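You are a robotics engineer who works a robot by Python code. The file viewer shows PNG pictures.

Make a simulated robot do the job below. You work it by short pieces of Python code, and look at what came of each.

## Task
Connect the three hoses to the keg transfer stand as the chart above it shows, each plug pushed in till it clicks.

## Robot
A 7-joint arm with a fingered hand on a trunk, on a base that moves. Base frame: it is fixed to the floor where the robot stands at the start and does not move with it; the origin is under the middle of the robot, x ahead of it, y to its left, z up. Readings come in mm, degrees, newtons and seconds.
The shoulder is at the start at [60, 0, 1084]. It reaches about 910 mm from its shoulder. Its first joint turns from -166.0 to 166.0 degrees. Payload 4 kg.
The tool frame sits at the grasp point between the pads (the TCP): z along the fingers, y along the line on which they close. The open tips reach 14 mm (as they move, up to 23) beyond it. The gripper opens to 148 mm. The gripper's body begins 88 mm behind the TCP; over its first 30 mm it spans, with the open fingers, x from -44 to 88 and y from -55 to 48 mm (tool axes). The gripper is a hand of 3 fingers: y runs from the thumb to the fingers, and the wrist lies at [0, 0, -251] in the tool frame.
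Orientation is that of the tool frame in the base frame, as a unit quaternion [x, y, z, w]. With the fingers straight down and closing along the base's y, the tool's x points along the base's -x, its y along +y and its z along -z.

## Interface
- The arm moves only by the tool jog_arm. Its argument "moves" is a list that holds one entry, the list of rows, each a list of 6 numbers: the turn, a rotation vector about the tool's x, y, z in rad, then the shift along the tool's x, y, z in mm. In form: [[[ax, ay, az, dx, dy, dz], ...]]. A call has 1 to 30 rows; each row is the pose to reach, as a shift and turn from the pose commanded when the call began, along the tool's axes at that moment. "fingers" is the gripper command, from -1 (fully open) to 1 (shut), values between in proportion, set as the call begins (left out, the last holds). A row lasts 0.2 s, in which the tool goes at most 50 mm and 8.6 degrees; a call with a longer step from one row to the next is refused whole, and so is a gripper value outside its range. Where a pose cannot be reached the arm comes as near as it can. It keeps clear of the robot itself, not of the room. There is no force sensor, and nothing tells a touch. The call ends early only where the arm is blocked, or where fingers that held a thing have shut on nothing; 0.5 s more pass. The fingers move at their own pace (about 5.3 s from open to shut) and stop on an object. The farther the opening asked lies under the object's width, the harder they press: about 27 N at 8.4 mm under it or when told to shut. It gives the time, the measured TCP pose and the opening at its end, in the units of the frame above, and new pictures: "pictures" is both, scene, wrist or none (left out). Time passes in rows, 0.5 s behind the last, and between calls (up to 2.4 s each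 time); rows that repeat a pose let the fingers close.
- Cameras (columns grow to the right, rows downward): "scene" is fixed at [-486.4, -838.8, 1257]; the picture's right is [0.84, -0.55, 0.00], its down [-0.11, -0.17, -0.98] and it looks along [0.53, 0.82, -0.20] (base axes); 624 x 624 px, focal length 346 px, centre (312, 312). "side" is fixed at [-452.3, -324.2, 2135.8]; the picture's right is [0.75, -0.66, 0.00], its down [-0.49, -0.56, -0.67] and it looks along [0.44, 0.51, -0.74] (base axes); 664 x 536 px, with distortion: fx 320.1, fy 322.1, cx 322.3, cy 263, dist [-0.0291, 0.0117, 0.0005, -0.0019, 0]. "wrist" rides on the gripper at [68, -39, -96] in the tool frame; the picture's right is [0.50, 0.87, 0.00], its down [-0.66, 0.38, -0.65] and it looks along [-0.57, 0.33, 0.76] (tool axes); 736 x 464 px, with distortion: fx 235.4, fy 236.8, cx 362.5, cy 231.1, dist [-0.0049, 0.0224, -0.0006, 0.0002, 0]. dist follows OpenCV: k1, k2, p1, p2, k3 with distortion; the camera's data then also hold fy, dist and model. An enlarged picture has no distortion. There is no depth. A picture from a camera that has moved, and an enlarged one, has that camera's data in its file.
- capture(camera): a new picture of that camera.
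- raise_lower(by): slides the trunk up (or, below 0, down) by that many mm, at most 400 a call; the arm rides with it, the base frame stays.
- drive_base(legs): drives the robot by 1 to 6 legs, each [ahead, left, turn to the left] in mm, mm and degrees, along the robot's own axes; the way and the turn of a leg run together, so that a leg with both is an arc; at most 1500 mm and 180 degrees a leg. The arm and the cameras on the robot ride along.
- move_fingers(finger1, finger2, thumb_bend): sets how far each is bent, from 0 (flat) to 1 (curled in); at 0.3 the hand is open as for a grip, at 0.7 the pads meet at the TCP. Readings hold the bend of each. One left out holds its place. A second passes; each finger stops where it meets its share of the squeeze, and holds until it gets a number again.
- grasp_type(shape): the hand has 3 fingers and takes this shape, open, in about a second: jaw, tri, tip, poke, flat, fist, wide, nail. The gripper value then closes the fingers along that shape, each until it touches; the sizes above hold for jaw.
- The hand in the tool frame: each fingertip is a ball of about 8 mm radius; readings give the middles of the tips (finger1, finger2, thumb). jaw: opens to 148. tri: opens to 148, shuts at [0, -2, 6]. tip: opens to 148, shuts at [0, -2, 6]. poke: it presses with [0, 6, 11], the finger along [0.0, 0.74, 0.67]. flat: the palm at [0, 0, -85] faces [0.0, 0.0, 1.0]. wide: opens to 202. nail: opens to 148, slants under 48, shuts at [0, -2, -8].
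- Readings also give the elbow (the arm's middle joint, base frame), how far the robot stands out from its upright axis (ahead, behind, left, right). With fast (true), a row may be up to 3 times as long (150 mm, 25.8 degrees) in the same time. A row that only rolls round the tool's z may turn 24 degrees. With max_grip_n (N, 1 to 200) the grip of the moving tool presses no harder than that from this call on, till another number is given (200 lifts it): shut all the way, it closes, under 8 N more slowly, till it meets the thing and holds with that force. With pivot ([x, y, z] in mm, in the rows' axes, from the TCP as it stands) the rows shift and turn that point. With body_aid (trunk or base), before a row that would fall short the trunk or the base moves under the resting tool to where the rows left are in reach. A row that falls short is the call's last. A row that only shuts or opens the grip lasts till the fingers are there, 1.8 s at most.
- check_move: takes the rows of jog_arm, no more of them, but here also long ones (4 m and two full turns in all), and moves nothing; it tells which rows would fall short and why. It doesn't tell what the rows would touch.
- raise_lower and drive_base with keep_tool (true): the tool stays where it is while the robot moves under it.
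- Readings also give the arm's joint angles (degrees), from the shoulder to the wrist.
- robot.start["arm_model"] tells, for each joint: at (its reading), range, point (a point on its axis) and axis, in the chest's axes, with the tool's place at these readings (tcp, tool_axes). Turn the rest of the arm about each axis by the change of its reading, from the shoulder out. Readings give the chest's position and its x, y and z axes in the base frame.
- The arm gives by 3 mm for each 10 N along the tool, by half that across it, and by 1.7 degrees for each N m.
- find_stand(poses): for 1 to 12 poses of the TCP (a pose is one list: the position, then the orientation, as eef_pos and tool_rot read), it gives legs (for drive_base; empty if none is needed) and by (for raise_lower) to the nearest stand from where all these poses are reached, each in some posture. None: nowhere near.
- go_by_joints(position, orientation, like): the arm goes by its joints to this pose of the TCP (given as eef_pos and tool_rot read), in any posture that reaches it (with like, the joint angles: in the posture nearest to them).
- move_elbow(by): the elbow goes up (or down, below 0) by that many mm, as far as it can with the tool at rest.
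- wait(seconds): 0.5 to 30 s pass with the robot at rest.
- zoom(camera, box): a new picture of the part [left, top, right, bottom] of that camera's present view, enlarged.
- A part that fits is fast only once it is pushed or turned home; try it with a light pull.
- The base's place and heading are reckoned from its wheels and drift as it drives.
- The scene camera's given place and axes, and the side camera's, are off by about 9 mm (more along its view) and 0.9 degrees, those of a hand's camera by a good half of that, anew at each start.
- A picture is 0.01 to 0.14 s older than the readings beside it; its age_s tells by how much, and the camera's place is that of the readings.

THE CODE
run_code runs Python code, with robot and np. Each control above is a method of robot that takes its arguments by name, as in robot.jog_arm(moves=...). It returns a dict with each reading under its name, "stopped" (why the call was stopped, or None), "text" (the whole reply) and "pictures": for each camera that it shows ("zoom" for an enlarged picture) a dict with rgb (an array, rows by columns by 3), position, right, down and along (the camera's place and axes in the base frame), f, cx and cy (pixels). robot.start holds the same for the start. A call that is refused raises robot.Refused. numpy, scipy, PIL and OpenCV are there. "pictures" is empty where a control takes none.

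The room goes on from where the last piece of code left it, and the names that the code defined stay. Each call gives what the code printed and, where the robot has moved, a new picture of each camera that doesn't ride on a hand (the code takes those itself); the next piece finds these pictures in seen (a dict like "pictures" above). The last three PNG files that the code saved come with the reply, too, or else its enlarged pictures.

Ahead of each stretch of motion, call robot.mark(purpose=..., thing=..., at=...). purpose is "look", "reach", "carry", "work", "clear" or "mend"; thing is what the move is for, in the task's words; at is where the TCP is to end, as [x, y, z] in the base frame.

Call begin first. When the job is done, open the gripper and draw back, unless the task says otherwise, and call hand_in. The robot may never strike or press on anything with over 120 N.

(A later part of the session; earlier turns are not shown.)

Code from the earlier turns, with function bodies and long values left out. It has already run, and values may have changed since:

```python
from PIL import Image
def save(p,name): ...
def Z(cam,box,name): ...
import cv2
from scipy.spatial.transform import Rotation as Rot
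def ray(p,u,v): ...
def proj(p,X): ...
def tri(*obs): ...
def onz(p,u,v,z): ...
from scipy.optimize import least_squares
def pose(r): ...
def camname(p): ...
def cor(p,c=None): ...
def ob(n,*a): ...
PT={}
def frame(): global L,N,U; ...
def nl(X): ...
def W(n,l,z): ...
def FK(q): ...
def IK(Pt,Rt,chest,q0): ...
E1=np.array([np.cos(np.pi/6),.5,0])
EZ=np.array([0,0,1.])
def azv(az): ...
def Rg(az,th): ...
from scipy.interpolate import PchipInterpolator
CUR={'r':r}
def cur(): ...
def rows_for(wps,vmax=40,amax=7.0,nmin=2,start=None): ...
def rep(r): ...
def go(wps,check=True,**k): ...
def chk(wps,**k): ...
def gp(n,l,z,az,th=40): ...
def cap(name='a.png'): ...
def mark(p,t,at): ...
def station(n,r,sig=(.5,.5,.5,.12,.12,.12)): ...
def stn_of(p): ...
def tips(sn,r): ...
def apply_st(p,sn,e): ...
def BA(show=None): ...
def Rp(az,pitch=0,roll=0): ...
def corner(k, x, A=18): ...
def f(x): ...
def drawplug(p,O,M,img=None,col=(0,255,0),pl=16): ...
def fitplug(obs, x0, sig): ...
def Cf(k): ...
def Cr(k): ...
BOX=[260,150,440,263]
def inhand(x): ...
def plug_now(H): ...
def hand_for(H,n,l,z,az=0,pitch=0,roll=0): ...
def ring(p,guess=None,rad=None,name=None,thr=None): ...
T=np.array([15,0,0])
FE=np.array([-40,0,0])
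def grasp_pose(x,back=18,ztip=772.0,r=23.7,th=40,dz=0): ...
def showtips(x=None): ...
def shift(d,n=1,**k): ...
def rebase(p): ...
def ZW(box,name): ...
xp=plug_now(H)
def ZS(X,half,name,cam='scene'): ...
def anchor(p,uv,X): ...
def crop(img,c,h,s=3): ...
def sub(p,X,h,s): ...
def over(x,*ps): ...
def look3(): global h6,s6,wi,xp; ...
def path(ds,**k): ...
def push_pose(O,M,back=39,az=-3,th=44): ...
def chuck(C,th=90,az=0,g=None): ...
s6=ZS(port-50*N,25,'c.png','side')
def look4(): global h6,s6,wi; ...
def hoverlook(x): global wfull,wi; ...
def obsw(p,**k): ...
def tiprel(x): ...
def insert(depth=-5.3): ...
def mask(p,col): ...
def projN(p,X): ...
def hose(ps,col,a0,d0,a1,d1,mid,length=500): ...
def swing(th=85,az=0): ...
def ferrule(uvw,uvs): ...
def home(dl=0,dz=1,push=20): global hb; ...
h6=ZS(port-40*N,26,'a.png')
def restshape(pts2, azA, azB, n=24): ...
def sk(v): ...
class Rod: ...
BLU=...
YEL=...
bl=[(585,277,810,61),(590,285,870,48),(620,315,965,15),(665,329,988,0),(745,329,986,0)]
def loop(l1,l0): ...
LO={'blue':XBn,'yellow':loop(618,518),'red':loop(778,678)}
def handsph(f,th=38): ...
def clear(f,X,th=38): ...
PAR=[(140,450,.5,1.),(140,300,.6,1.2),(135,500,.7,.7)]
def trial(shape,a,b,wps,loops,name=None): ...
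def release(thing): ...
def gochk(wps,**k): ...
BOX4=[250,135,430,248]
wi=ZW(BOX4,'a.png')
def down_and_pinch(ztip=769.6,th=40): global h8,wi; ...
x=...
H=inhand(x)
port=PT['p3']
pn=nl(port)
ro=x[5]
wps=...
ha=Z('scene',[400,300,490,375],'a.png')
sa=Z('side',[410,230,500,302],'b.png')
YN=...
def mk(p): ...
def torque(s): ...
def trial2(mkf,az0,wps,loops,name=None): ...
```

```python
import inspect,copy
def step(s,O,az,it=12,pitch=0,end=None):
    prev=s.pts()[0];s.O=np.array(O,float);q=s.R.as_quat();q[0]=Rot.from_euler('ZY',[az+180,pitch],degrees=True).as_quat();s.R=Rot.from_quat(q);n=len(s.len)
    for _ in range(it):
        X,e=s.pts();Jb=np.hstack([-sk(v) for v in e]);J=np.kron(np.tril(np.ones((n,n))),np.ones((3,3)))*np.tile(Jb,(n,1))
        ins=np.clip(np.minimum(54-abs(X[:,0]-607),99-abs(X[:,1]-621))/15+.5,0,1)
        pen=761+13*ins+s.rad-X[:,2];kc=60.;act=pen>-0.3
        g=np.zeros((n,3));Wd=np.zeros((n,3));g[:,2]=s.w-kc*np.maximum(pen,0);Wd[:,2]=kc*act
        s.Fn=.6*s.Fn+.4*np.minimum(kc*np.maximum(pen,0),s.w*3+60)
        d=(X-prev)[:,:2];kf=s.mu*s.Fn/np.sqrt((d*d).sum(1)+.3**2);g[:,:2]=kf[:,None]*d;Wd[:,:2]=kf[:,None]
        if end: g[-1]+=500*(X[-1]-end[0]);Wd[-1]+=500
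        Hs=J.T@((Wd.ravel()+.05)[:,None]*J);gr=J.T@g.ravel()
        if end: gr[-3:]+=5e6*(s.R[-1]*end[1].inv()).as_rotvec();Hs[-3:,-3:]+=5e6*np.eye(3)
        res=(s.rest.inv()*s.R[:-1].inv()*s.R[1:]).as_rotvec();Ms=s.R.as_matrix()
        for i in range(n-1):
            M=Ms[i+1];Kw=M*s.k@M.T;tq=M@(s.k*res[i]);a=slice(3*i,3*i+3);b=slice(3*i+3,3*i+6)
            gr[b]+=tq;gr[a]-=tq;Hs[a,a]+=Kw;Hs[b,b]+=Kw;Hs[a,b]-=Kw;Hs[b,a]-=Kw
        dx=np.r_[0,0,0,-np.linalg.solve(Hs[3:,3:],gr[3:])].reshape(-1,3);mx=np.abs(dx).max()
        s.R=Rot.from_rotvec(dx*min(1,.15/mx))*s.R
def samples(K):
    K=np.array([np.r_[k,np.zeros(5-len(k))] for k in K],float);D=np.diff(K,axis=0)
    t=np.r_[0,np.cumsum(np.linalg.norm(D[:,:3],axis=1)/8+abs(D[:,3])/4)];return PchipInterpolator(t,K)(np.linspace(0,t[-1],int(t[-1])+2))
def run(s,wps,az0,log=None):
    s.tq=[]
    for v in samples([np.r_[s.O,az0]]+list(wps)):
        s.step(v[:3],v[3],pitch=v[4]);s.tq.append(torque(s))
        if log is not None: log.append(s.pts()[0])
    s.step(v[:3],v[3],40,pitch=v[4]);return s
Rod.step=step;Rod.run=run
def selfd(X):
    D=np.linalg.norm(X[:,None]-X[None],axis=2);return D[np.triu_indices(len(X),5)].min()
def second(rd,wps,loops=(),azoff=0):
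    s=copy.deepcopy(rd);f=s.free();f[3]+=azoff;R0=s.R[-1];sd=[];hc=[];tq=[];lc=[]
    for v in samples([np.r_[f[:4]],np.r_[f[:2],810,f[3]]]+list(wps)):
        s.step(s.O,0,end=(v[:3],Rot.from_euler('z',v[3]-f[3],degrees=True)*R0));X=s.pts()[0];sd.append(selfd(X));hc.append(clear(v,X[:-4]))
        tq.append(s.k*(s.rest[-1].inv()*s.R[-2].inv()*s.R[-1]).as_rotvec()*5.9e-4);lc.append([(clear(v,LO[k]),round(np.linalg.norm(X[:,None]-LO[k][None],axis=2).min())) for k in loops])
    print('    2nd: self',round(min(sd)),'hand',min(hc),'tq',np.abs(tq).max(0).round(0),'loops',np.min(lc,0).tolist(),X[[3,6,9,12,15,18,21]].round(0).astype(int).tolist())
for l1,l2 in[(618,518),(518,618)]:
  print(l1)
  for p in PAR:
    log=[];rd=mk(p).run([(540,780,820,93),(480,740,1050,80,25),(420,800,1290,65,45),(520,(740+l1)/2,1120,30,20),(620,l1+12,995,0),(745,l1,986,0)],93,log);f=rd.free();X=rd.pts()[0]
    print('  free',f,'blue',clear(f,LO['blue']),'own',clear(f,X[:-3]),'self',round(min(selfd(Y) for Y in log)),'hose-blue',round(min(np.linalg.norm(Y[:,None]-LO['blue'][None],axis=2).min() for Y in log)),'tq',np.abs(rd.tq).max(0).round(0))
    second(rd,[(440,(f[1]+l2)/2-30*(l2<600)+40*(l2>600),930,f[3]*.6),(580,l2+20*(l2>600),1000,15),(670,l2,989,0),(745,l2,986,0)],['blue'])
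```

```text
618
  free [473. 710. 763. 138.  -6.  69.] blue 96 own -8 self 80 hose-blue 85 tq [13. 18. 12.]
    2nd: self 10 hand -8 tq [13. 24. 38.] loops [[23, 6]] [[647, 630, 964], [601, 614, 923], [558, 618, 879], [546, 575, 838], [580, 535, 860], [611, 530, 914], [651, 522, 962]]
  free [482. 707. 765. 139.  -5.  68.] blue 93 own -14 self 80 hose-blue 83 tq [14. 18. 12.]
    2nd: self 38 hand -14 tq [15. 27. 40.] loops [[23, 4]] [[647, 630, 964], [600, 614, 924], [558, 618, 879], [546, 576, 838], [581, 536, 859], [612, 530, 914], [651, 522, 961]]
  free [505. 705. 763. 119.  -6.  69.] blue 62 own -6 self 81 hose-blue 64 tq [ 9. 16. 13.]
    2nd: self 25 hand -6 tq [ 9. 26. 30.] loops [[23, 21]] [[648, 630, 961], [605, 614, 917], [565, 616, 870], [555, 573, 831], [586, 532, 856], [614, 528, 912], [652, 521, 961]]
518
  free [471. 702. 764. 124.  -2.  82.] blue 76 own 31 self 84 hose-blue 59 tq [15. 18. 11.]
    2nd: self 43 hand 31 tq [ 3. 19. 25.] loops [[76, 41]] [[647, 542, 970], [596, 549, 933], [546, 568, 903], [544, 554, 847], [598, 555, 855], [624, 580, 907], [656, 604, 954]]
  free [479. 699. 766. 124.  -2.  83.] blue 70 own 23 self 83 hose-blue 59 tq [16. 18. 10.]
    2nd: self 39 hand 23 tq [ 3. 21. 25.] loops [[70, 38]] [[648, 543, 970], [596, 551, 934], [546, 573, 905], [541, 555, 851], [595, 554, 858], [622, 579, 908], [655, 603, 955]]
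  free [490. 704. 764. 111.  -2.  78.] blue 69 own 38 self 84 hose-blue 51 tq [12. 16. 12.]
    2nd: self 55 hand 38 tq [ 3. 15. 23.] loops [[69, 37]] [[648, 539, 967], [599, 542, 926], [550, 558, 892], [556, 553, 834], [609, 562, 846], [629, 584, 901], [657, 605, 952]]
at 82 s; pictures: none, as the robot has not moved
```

```python
x=fitplug([(sa,T,(92,114)),(sa,FE,(112,158)),(ha,FE,(111,292))],[544,780,769,93,0,0],[20,20,.5,10,.5,1])
mark('mend','free yellow hose plug',grasp_pose(x,ztip=768.3,r=22)[0])
rep(robot.move_fingers(finger2=0.625,thumb_bend=0.625))
hov=grasp_pose(x,ztip=768.3,r=22,dz=19)
wps=[gp(640,535,1000,0,40),gp(570,660,940,50,40),gp(x[0]+2,x[1]-28,840,x[3]-5,40),hov]
r=gochk(wps)
def bright(p,name,g=0.6):
    Image.fromarray((255*(p['rgb']/255.)**g).astype('uint8')).save(name)
wi=ZW(BOX4,'a.png');bright(wi,'a.png');h8=ZS(W(x[0],x[1],775),22,'b.png')
```

```text
fit [543.33 778.03 769.05  90.58  -0.19   0.  ] sd [1.02 1.28 0.48 1.56 0.48 1.  ] res [-0.17 -1.72  0.42  1.36 -0.24  0.61]
t 82.5 stop None tcp [703.07 519.2  999.9 ] az -8.85 tilt 38.56 roll 0.54 
 q [-32.9, 46.5, -93.4, 79.4, 51.1, 61.4, 53.0] bend [0.3, 0.62, 0.62] tips [[71.7, 41.3, 5.7], [-18.6, 10.7, 6.5], [-0.4, -22.0, 5.4]] trunk 884.4
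18 every row is in reach
fingertips at the last pose, as now bent (base frame): [[931.0, 346.0, 848.0], [905.0, 277.0, 788.0], [874.0, 299.0, 788.0]]
18 rows
t 86.7 stop None tcp [544.4  763.25 799.  ] az 90.49 tilt 40.03 roll 0.14 
 q [-25.8, 39.2, -50.0, 97.9, 78.5, 67.1, -51.2] bend [0.3, 0.62, 0.62] tips [[71.7, 41.3, 5.7], [-20.0, 10.8, 5.8], [0.2, -22.7, 6.1]] trunk 882.9
elbow [ 250.66  582.99 1131.7 ]
at 87 s; pictures: scene, side, a.png, b.png
```

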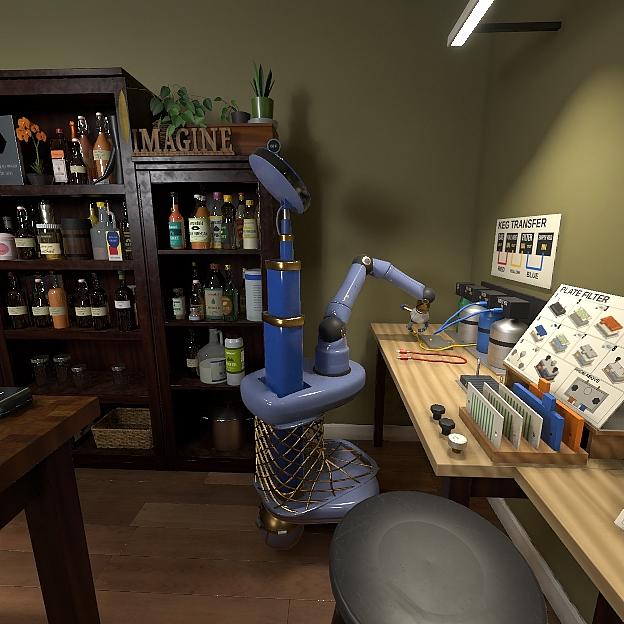

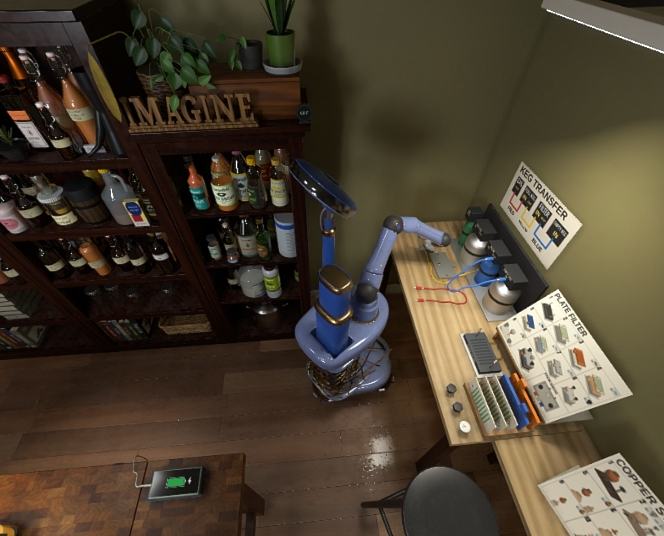

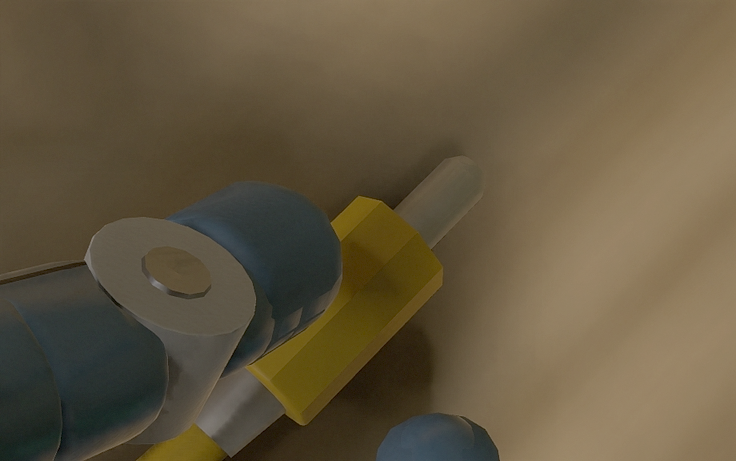

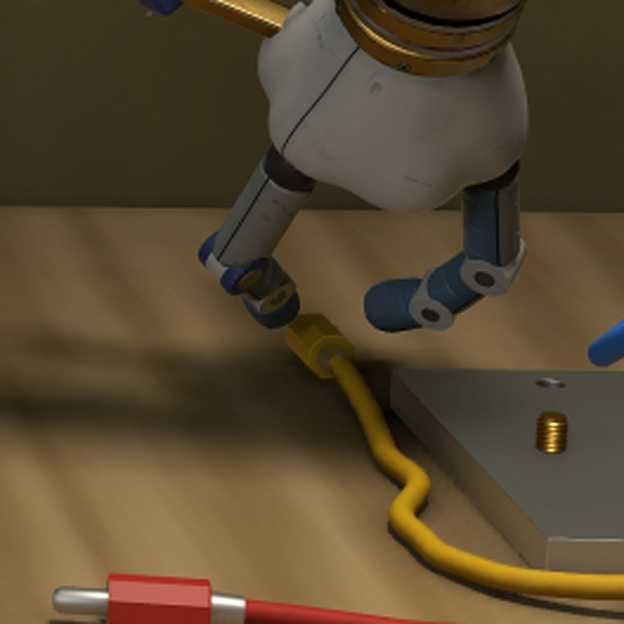

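```python
x=fitplug(obsw(wi,f2=(359,195),f1=(382,201),f0=(418,232),fm1=(443,266),fm2=(442,286),rm2=(302,426),r0=(268,382),T=(470,172)),np.r_[x[:2],769.0,x[3:]],[5,5,.4,5,.5,1])
go([grasp_pose(x,ztip=768.0,r=22.7,dz=8),grasp_pose(x,ztip=768.0,r=22.7)],vmax=6);tiprel(x);showtips()
wi=ZW(BOX,'a.png');bright(wi,'a.png');h8=ZS(W(x[0],x[1],775),22,'b.png');bright(h8,'b.png')
```

```text
fit [543.93 779.88 769.73  90.81   0.3    0.51] sd [0.2  0.14 0.33 0.36 0.42 0.69] res [-0.23  0.43 -0.18  0.21 -0.29 -0.07 -0.45  1.36 -0.59 -1.12  2.6  -1.65  0.36 -1.72 -2.24  2.39]
4 rows
t 88.0 stop None tcp [545.37 764.96 781.  ] az 90.98 tilt 39.97 roll 0.08 
 q [-24.7, 40.9, -48.4, 98.3, 80.1, 66.4, -53.4] bend [0.3, 0.62, 0.62] tips [[71.7, 41.3, 5.7], [-20.0, 10.8, 5.8], [-0.4, -21.9, 5.0]] trunk 883.0
tip fwd,left,up [-20.32 -20.61  -0.71]
tip fwd,left,up [-20.42  17.51   0.26]
[544.15 832.02 829.79] 
[564.82 759.86 768.92] 
[526.71 759.21 769.89]
at 88 s; pictures: scene, side, a.png, b.png
```

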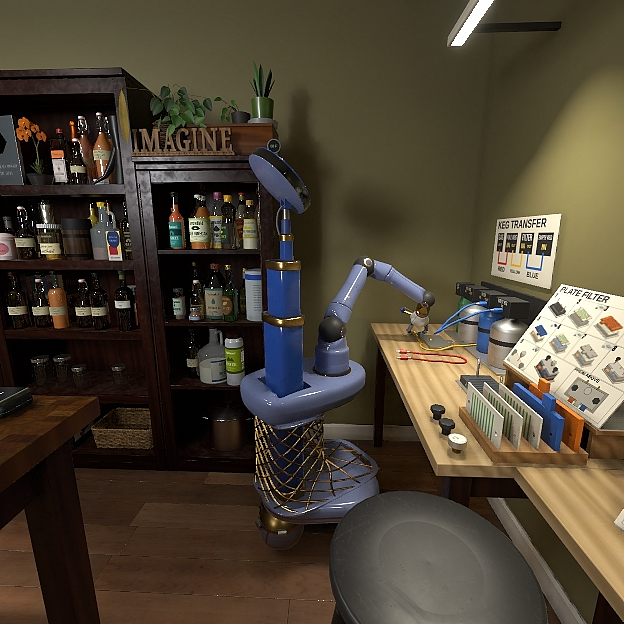

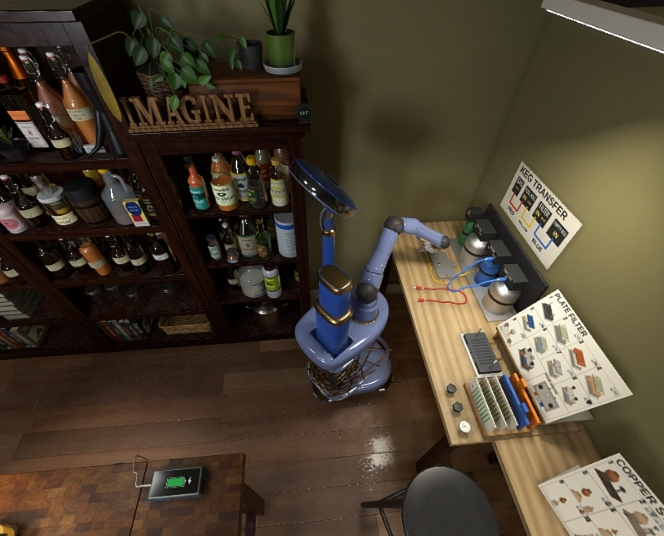

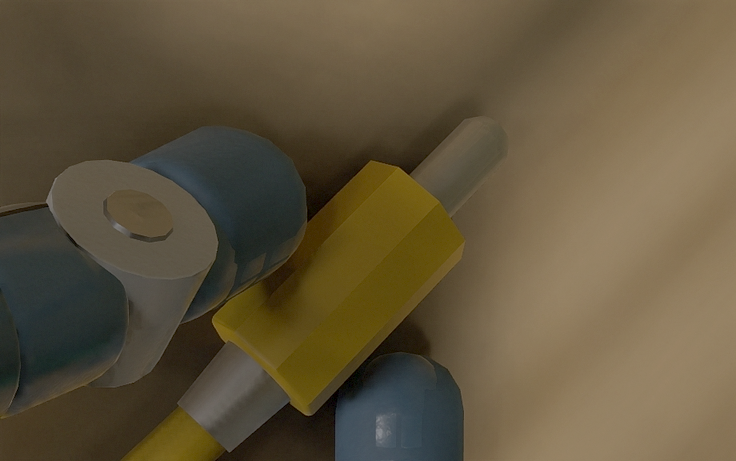

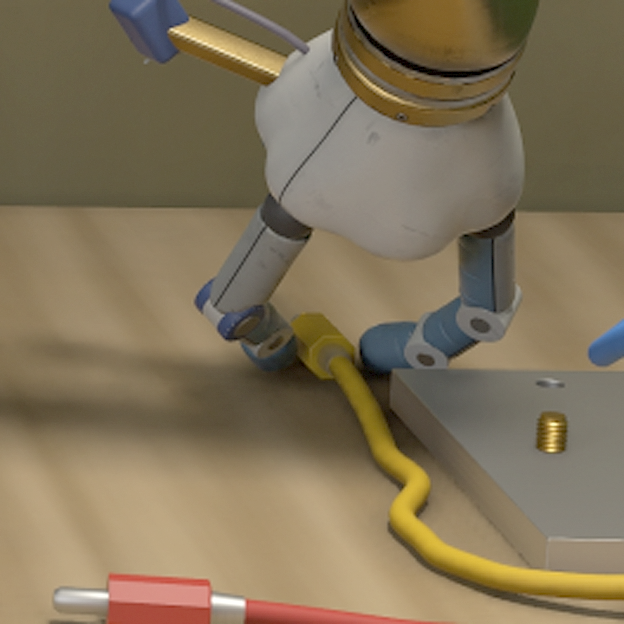

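```python
x=fitplug(obsw(wi,f2=(371,160),f1=(399,167),f0=(439,201),fm1=(465,241),fm2=(462,261),rm2=(310,416),r2=(212,320),T=(488,137)),np.r_[x[:2],769.0,x[3:]],[5,5,.4,5,.5,1]);tiprel(x)
rep(robot.move_fingers(finger2=0.7,thumb_bend=0.66));tiprel(x)
wi=ZW(BOX,'a.png');bright(wi,'a.png');h8=ZS(W(x[0],x[1],775),22,'b.png');bright(h8,'b.png')
```

```text
fit [545.05 779.5  769.23  91.23   0.07   0.04] sd [0.2  0.13 0.3  0.36 0.42 0.72] res [-0.42  1.   -0.54  1.13  0.06  1.43 -0.06  0.05 -1.27 -1.86  1.55  0.26 -0.59 -1.94  1.05 -0.29]
tip fwd,left,up [-20.06 -19.34  -0.28]
tip fwd,left,up [-19.88  18.78   0.68]
t 89.3 stop None tcp [545.02 765.94 780.2 ] az 90.98 tilt 39.97 roll 0.08 
 q [-24.8, 40.9, -48.3, 98.3, 80.1, 66.3, -53.4] bend [0.3, 0.68, 0.6] tips [[71.7, 41.3, 5.7], [-8.1, 3.6, 7.5], [0.6, -23.4, 4.4]] trunk 882.9
tip fwd,left,up [-12.77  -6.86   1.9 ]
tip fwd,left,up [-19.18  20.91   0.41]
at 89 s; pictures: scene, side, a.png, b.png
```

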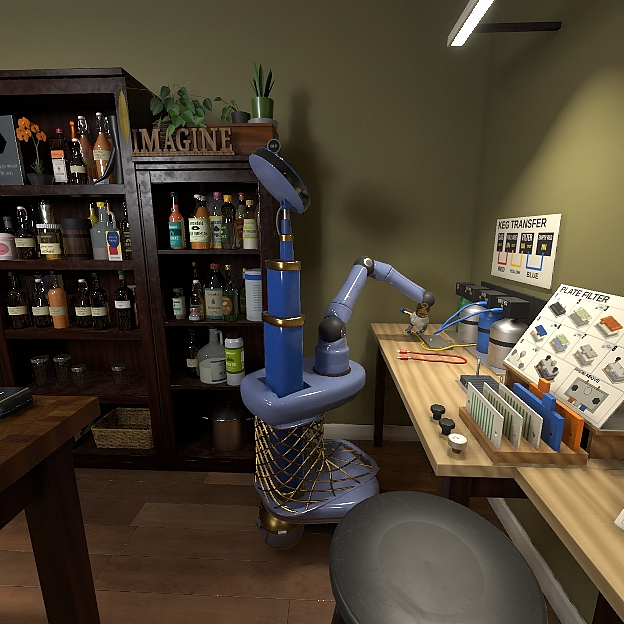

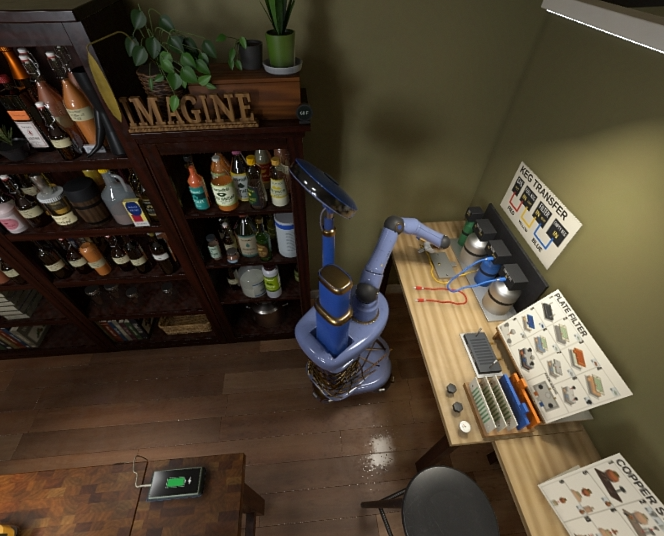

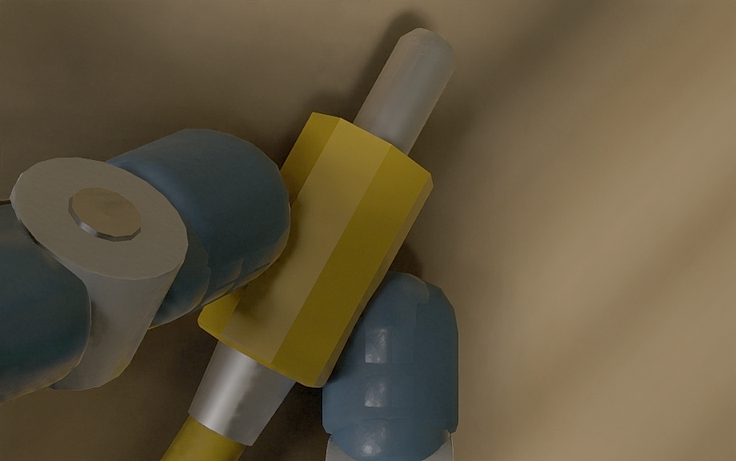

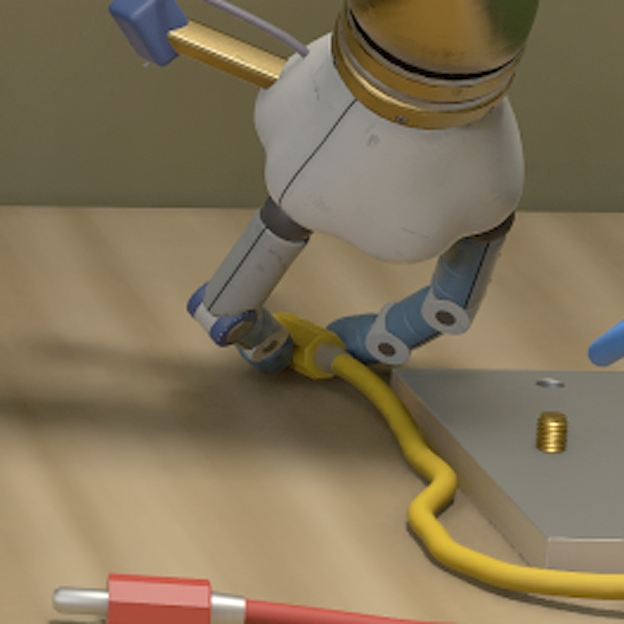

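```python
def fitgrip(obs,x0):
    P,R=cur();tp=[P+R@np.array(t) for t in CUR['r']['fingertips'][1:]];x0=np.array(x0,float);qs=[cor(o[0]) for o in obs]
    def f(x):
        O=W(*x[:3]);M=Rp(*x[3:]);r=[]
        for q,(p,m,uv) in zip(qs,obs): r+=list((proj(q,O+M@m)-uv)/1.5)
        r.append(((tp[0]+tp[1])/2-O)@M[:,1]/.15)
        return np.r_[r,(x-x0)/[10,10,10,15,15,30]]
    s=least_squares(f,x0);x=s.x;print('grip fit',x,'res',s.fun[:-6]*1.5)
    for t in tp: print(' tip in plug frame',Rp(*x[3:]).T@(t-W(*x[:3])))
    return x
x=fitgrip(obsw(wi,f2=(313,112),f1=(340,117),f0=(391,144),fm1=(431,175),fm2=(434,188),r2=(198,320),r0=(270,366),T=(428,48),FE=(220,430)),x);H=inhand(x)
mark('carry','yellow hose plug to FILTER IN',W(700,519,1000))
path([(0,0,4),(0,0,12),(0,0,20),(0,0,25)])
wi=ZW(BOX,'a.png');bright(wi,'a.png');h8=ZS(W(x[0],x[1],795),22,'b.png');bright(h8,'b.png')
```

```text
grip fit [533.04 779.48 770.26 108.95  -0.83   1.42] res [-1.13  0.1   0.59  0.41  0.83 -0.24 -0.43 -1.73 -0.72 -1.04 -2.57  1.71  0.2  -0.83  2.48 -0.53 -0.73  1.3   1.82]
 tip in plug frame [-18.15 -14.     0.94]
 tip in plug frame [-15.78  14.36  -1.22]
t 90.6 stop None tcp [544.93 765.38 803.5 ] az 90.98 tilt 39.97 roll 0.08 
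 q [-25.4, 38.6, -49.4, 97.0, 77.3, 67.2, -50.2] bend [0.3, 0.67, 0.65] tips [[71.7, 41.3, 5.7], [-10.1, 4.9, 9.2], [0.0, -20.4, 8.2]] trunk 882.9
at 91 s; pictures: scene, side, a.png, b.png
```

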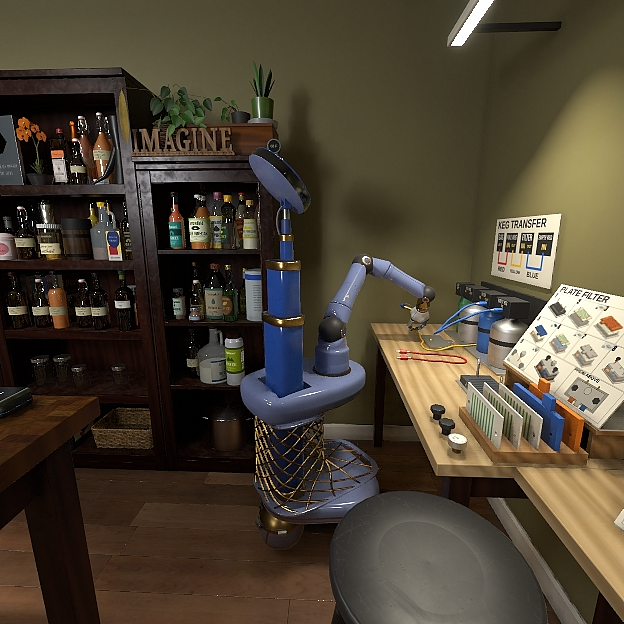

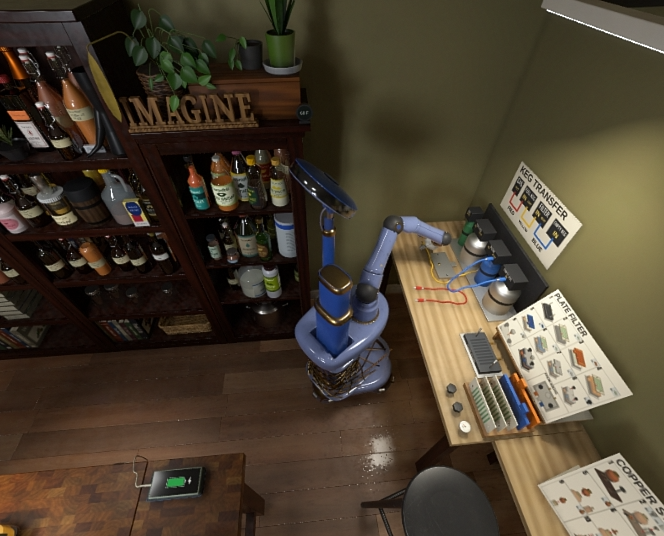

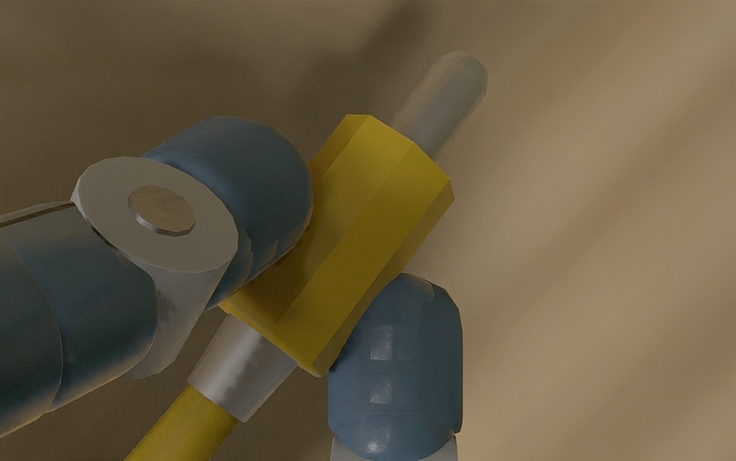

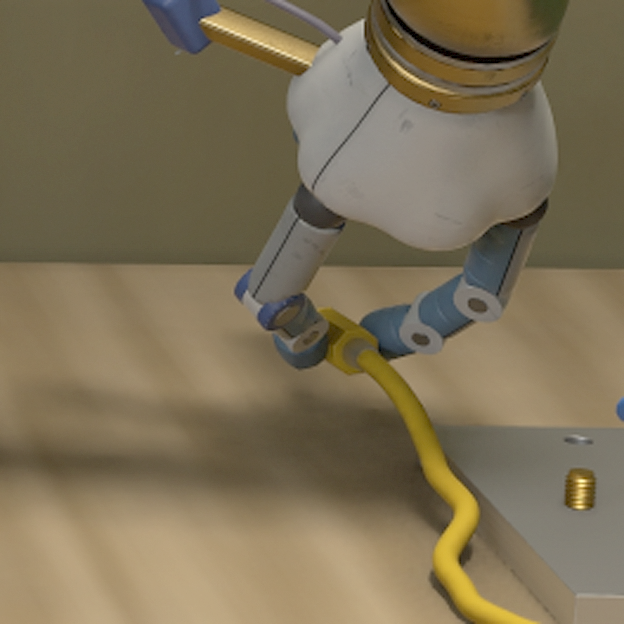

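```python
x=fitgrip(obsw(wi,f2=(346,114),f1=(369,114),f0=(414,142),fm1=(450,179),fm2=(455,198),r0=(272,330),rm1=(310,366),T=(465,68),FE=(216,402)),plug_now(H));H=inhand(x)
```

```text
grip fit [537.75 782.84 790.41  99.84  -0.5   -6.07] res [ 0.13 -0.79  0.75 -0.11  0.25 -0.79 -0.31 -1.76 -1.14  0.2  -1.69  2.87  1.35 -1.54  0.59  1.63 -0.2   0.01  0.34]
 tip in plug frame [-18.82 -13.58   0.41]
 tip in plug frame [-18.21  13.65   1.53]
at 91 s; pictures: none, as the robot has not moved
```

```python
ro=x[5]
wps=[hand_for(H,530,770,860,95,3,ro),hand_for(H,485,700,1050,80,25,ro),hand_for(H,440,735,1210,72,40,ro),hand_for(H,405,805,1288,65,45,ro)]
r=gochk(wps,vmax=32,amax=6)
wi=ZW(BOX,'a.png');bright(wi,'a.png');ha=Z('scene',[350,220,500,370],'b.png');sa=Z('side',[385,170,515,300],'c.png')
```

```text
20 every row is in reach
fingertips at the last pose, as now bent (base frame): [[803.0, 391.0, 1367.0], [799.0, 390.0, 1278.0], [787.0, 415.0, 1277.0]]
20 rows
t 94.9 stop None tcp [ 402.19  783.8  1284.5 ] az 7.24 tilt 81.78 roll -6.47 
 q [-10.4, -18.9, 1.6, 98.7, 37.6, 19.0, 30.0] bend [0.3, 0.67, 0.65] tips [[71.7, 41.3, 5.7], [-8.3, 5.6, 8.5], [0.0, -20.4, 8.2]] trunk 883.2
elbow [  67.89  337.43 1212.9 ]
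at 96 s; pictures: scene, side, a.png, b.png, c.png
```

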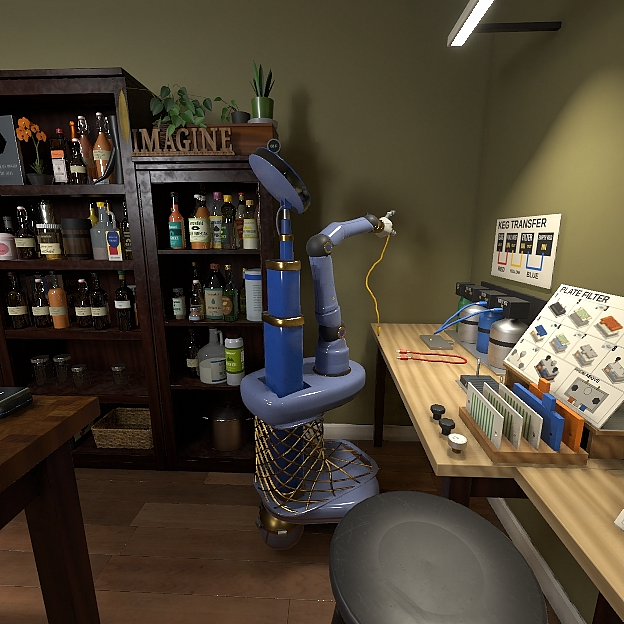

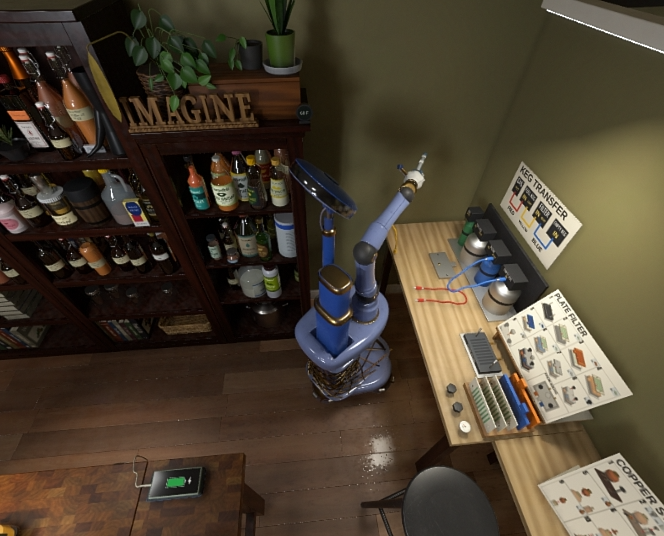

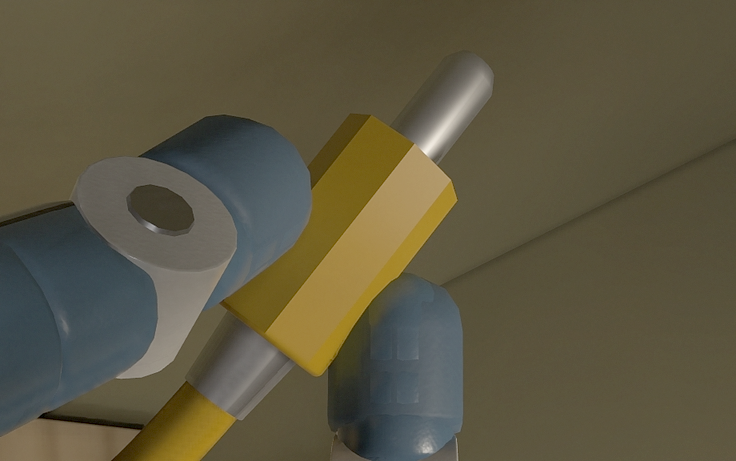

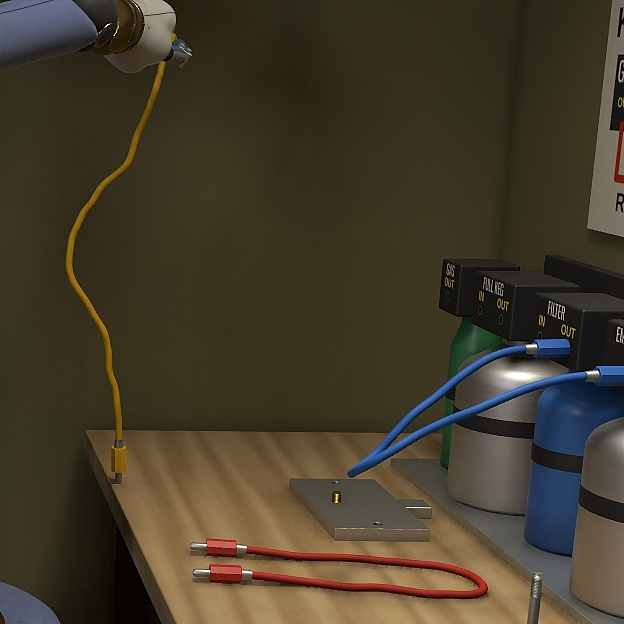

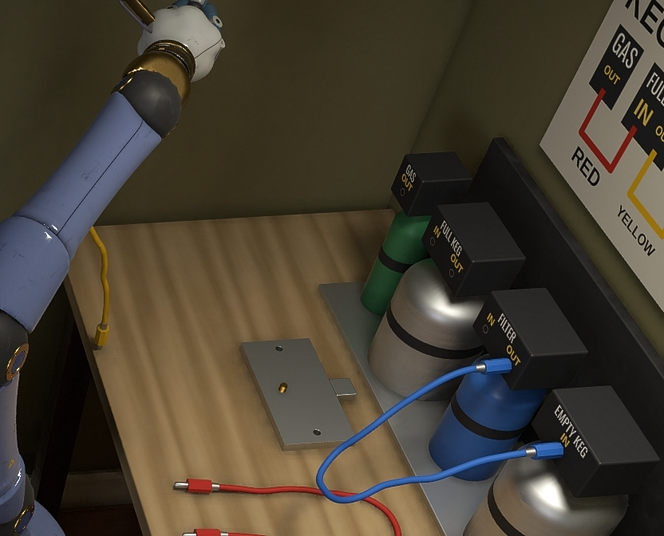

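```python
X,e=tri((cor(ha),118,483),(cor(sa),98,349));print(nl(X),e)
up=[(537,782,790,99),(530,770,860,95,3),(485,700,1050,80,25),(440,735,1210,72,40),(405,805,1288,65,45),(405,806,1325,65,45),(405,805,1290,65,45)]
dn=[(475,800,1295,58,45),(530,700,1150,32,24),(620,535,1000,3,0),(668,519,989,0),(745,519,986,0)]
for p in PAR:
    rd=mk(p).run(up,93);print(rd.free())
    log=[];rd=mk(p).run(up+dn,93,log);f=rd.free();X=rd.pts()[0]
    print('  free',f,'blue',clear(f,LO['blue']),'own',clear(f,X[:-3]),'hose-blue',round(min(np.linalg.norm(Y[:,None]-LO['blue'][None],axis=2).min() for Y in log)),'tq',np.abs(rd.tq).max(0).round(0))
```

```text
[355.43 734.25 760.28] [0.1, 0.1]
[398. 760. 765.  40. -78. 138.]
  free [421. 745. 764. 129.  -2. 108.] blue 138 own 37 hose-blue 60 tq [16. 18. 11.]
[395. 728. 767. -43. -79.  63.]
  free [437. 732. 766. 128.  -1. 106.] blue 119 own 38 hose-blue 60 tq [17. 18. 10.]
[386. 742. 763. -29. -84.  64.]
  free [408. 758. 764. 128.  -2.  98.] blue 154 own 38 hose-blue 60 tq [13. 17. 12.]
at 96 s; pictures: none, as the robot has not moved
```

```python
wps=[hand_for(H,450,805,1305,62,45,ro),hand_for(H,495,795,1290,55,43,ro),hand_for(H,535,700,1150,32,24,ro),hand_for(H,620,535,1000,3,0,ro),hand_for(H,668,pn[1],989,0,0,ro),hand_for(H,pn[0]-25,pn[1],pn[2]+1,0,-2,ro)]
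r=gochk(wps,vmax=30,amax=6);look3()
```

```text
23 every row is in reach
fingertips at the last pose, as now bent (base frame): [[916.0, -49.0, 1050.0], [863.0, -8.0, 993.0], [879.0, 14.0, 990.0]]
23 rows
t 100.7 stop None tcp [ 698.63  513.94 1002.6 ] az -9.26 tilt 38.59 roll 0.16 
 q [45.4, 18.8, 38.2, 80.6, -39.2, 55.8, 107.6] bend [0.3, 0.67, 0.65] tips [[71.7, 41.3, 5.7], [-8.3, 5.6, 8.5], [0.0, -20.4, 8.2]] trunk 883.2
elbow [ 257.61  394.35 1192.9 ]
pred [-28.16  -0.86   3.03] [-0.47 -1.88 -5.95]
at 101 s; pictures: scene, side, a.png, b.png, c.png
```

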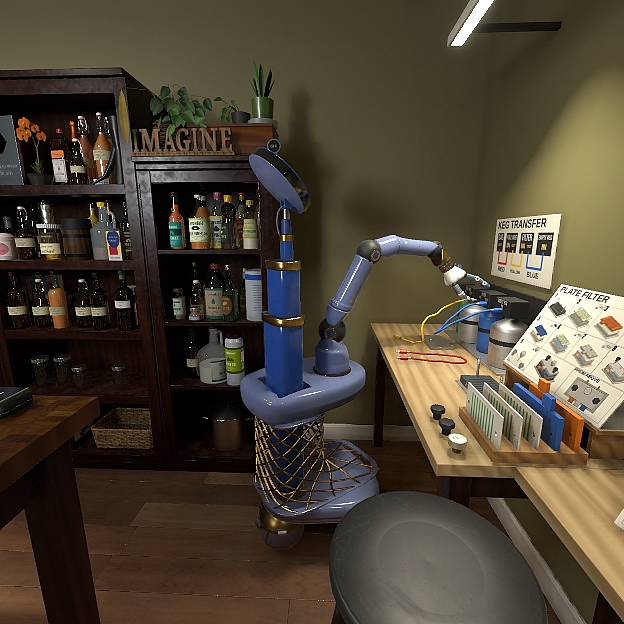

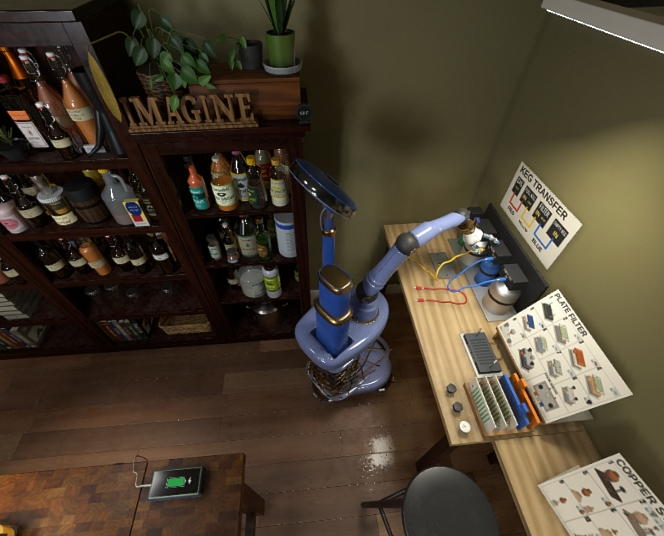

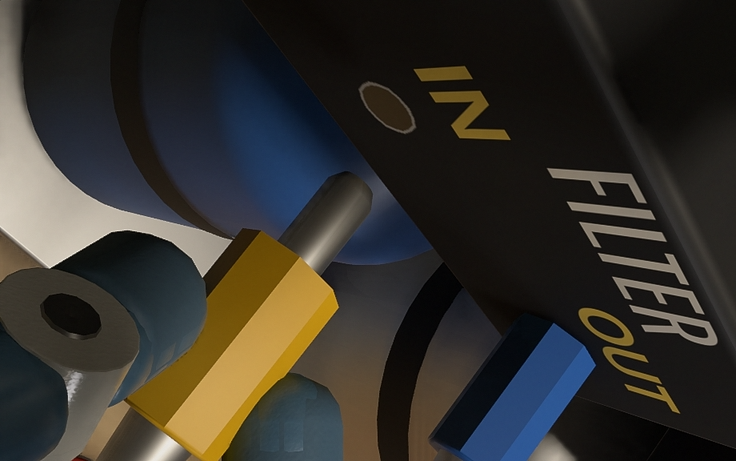

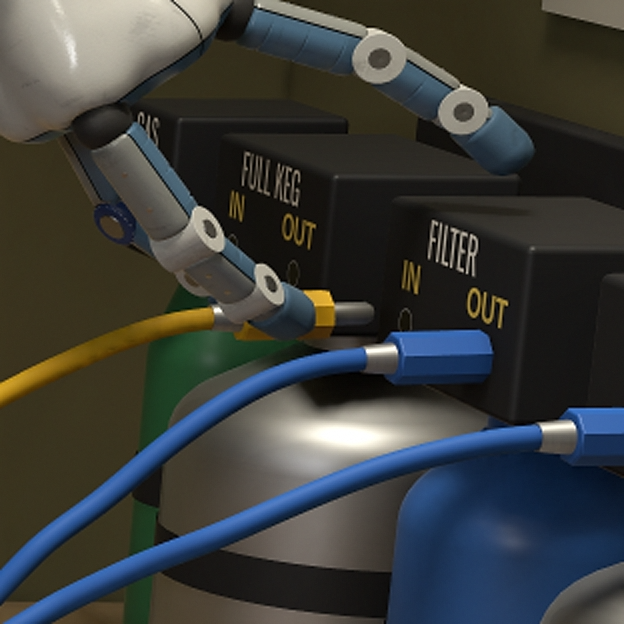

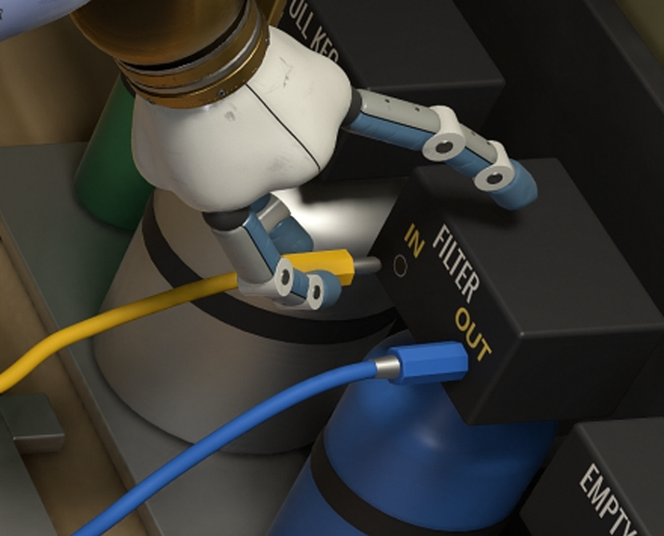

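```python
uv=proj(cor(h6),port-W(-.15,.12,.28));print(uv)
A=anchor(wi,ring(wi,(387,107),37),port);B=anchor(h6,uv,port);C=anchor(s6,ring(s6,(400,266),13),port)
x=fitplug(obsw(A,f2=(242,228),f1=(261,230),f0=(300,256),fm1=(333,288),fm2=(338,306),r0=(165,427),r1=(126,399),T=(351,187))+obsw(B,T=(369,312),FE=(214,318))+obsw(C,T=(376,264)),xp,[5,5,5,10,10,20])
print(x[:3]-pn);over(x,A,B,C)
```

```text
[405.45 322.19]
((387.1085205078125, 106.75924682617188), (27.83268928527832, 63.756385803222656), 131.62815856933594)
anchor wrist [-1.49 -0.82 -0.37]
anchor scene [-0.15  0.12  0.28]
((399.881591796875, 265.3072509765625), (12.341902732849121, 20.975126266479492), 175.54568481445312)
anchor side [0. 0. 0.]
fit [715.7  516.96 989.14   0.92   2.64  -7.29] sd [0.1  0.17 0.26 0.38 0.51 1.15] res [ 0.15 -0.66 -0.58  0.21 -1.02  0.19 -1.02  0.2   0.44 -0.84  0.58  0.02  2.42 -1.04  1.51  0.47 -1.55  0.17 -4.17  0.34 -1.1  -0.04]
[-29.22  -1.82   3.09]
at 101 s; pictures: a.png, b.png, c.png
```

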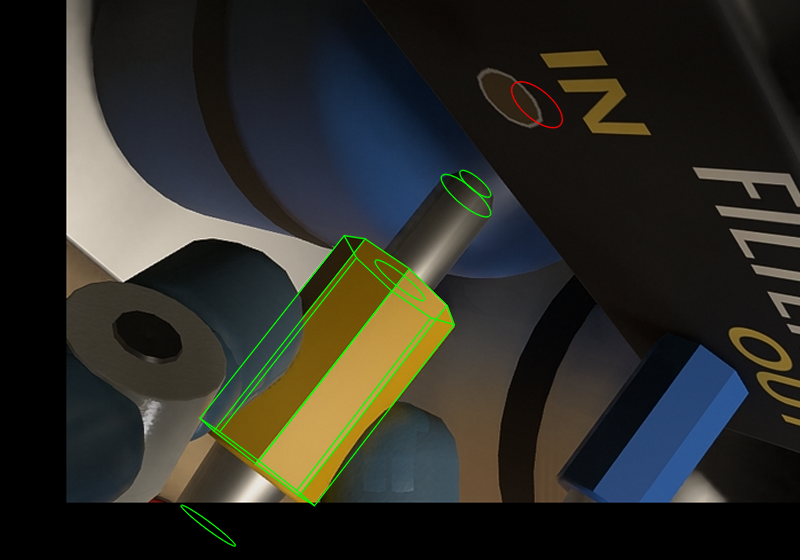

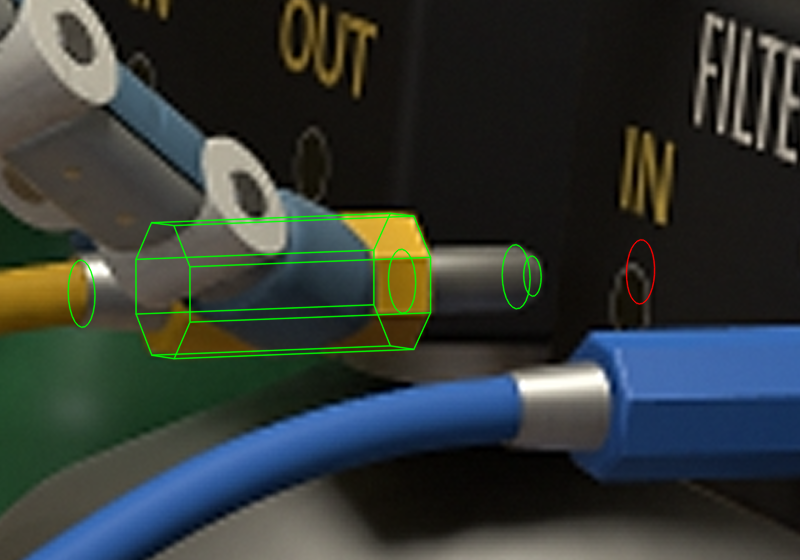

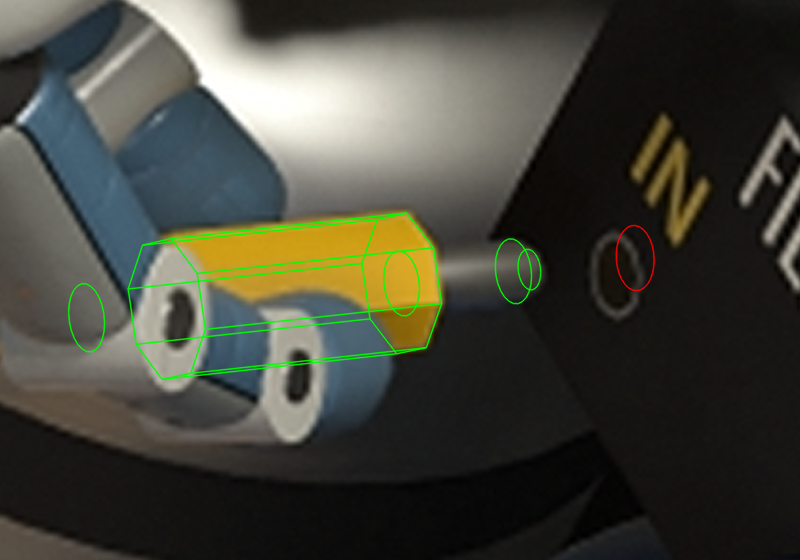

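```python
H=inhand(x)
mark('work','push yellow plug into FILTER IN',hand_for(H,pn[0]-5,pn[1],pn[2],0,0,x[5])[0])
r=insert();look3()
```

```text
t 102.7 stop None tcp [ 722.46  517.83 1000.  ] az -9.61 tilt 36.62 roll 0.56 
 q [42.0, 24.8, 37.1, 71.7, -40.6, 61.1, 106.0] bend [0.3, 0.67, 0.65] tips [[71.7, 41.3, 5.7], [-10.6, 4.0, 8.5], [0.2, -21.6, 8.6]] trunk 883.2
pred [-5.84  1.87 -0.1 ] [ 0.27  0.63 -7.33]
at 103 s; pictures: scene, side, a.png, b.png, c.png
```

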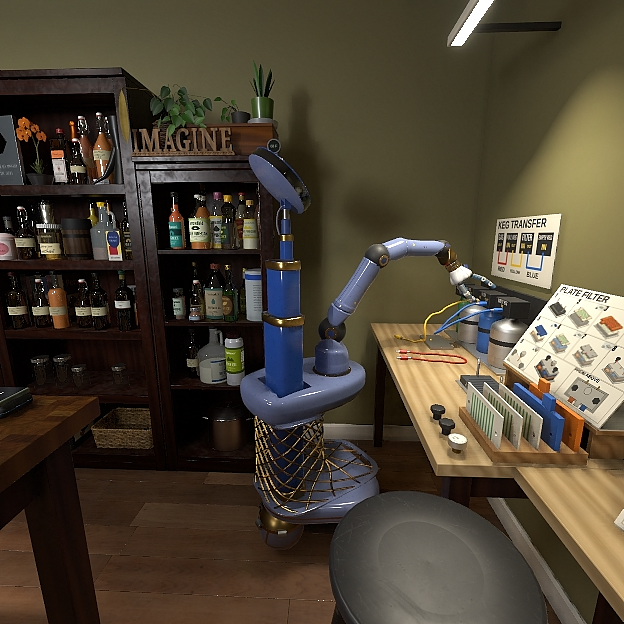

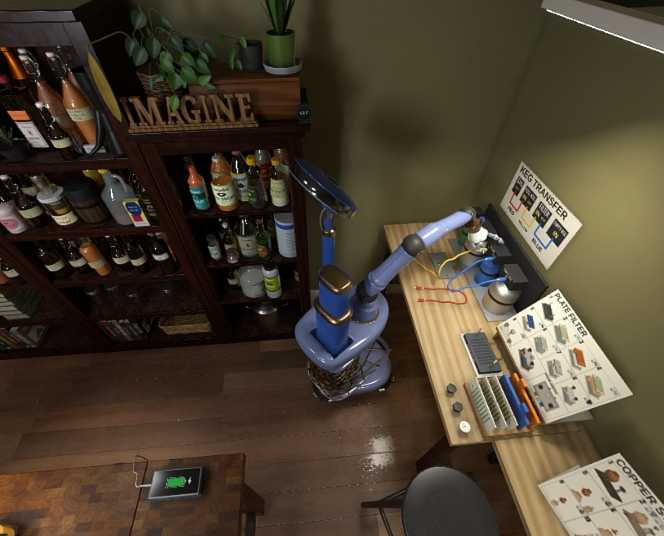

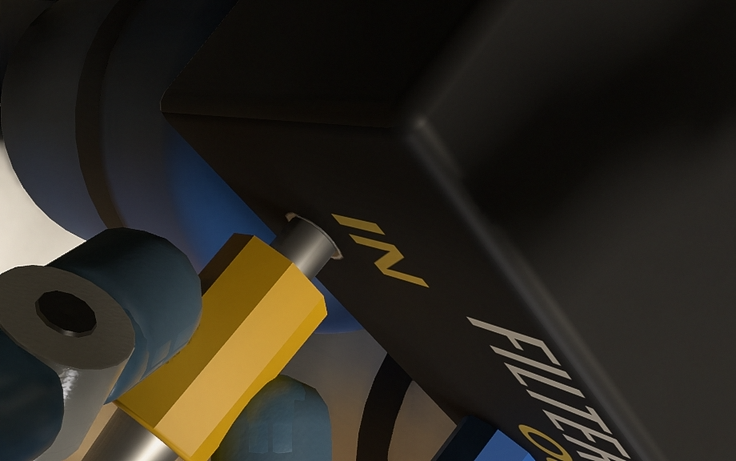

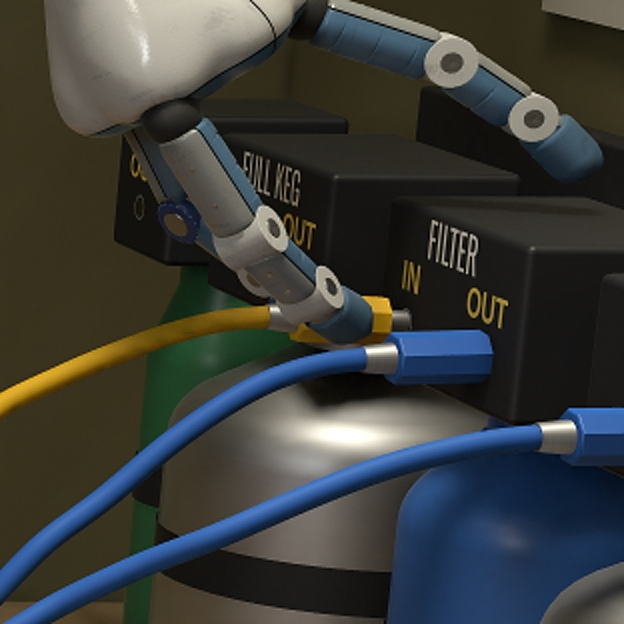

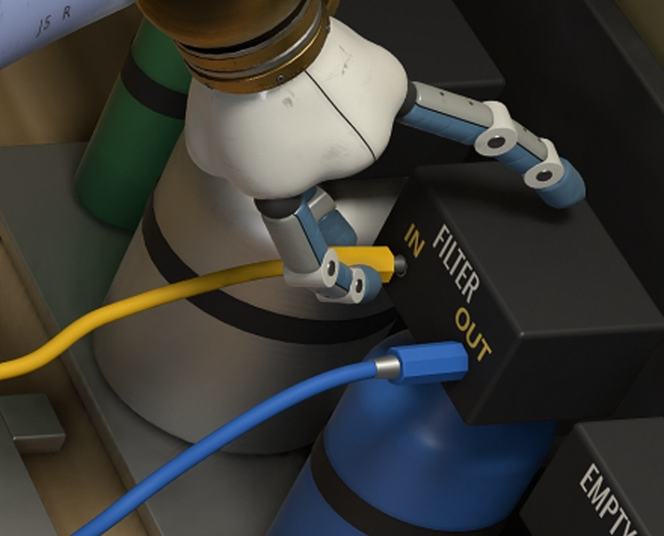

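```python
ha=Z('scene',[380,275,490,375],'a.png');sa=Z('side',[400,230,500,310],'b.png')
Cc=port-47*N-1.5*U+0.5*L
chk([chuck(Cc+1.5*U,60,0,6*EZ-5*E1),chuck(Cc,82,0)],vmax=10,amax=4.5)
```

```text
13 every row is in reach
fingertips at the last pose, as now bent (base frame): [[879.0, -4.0, 1066.0], [867.0, -5.0, 977.0], [883.0, 17.0, 974.0]]
at 103 s; pictures: scene, side, a.png, b.png
```

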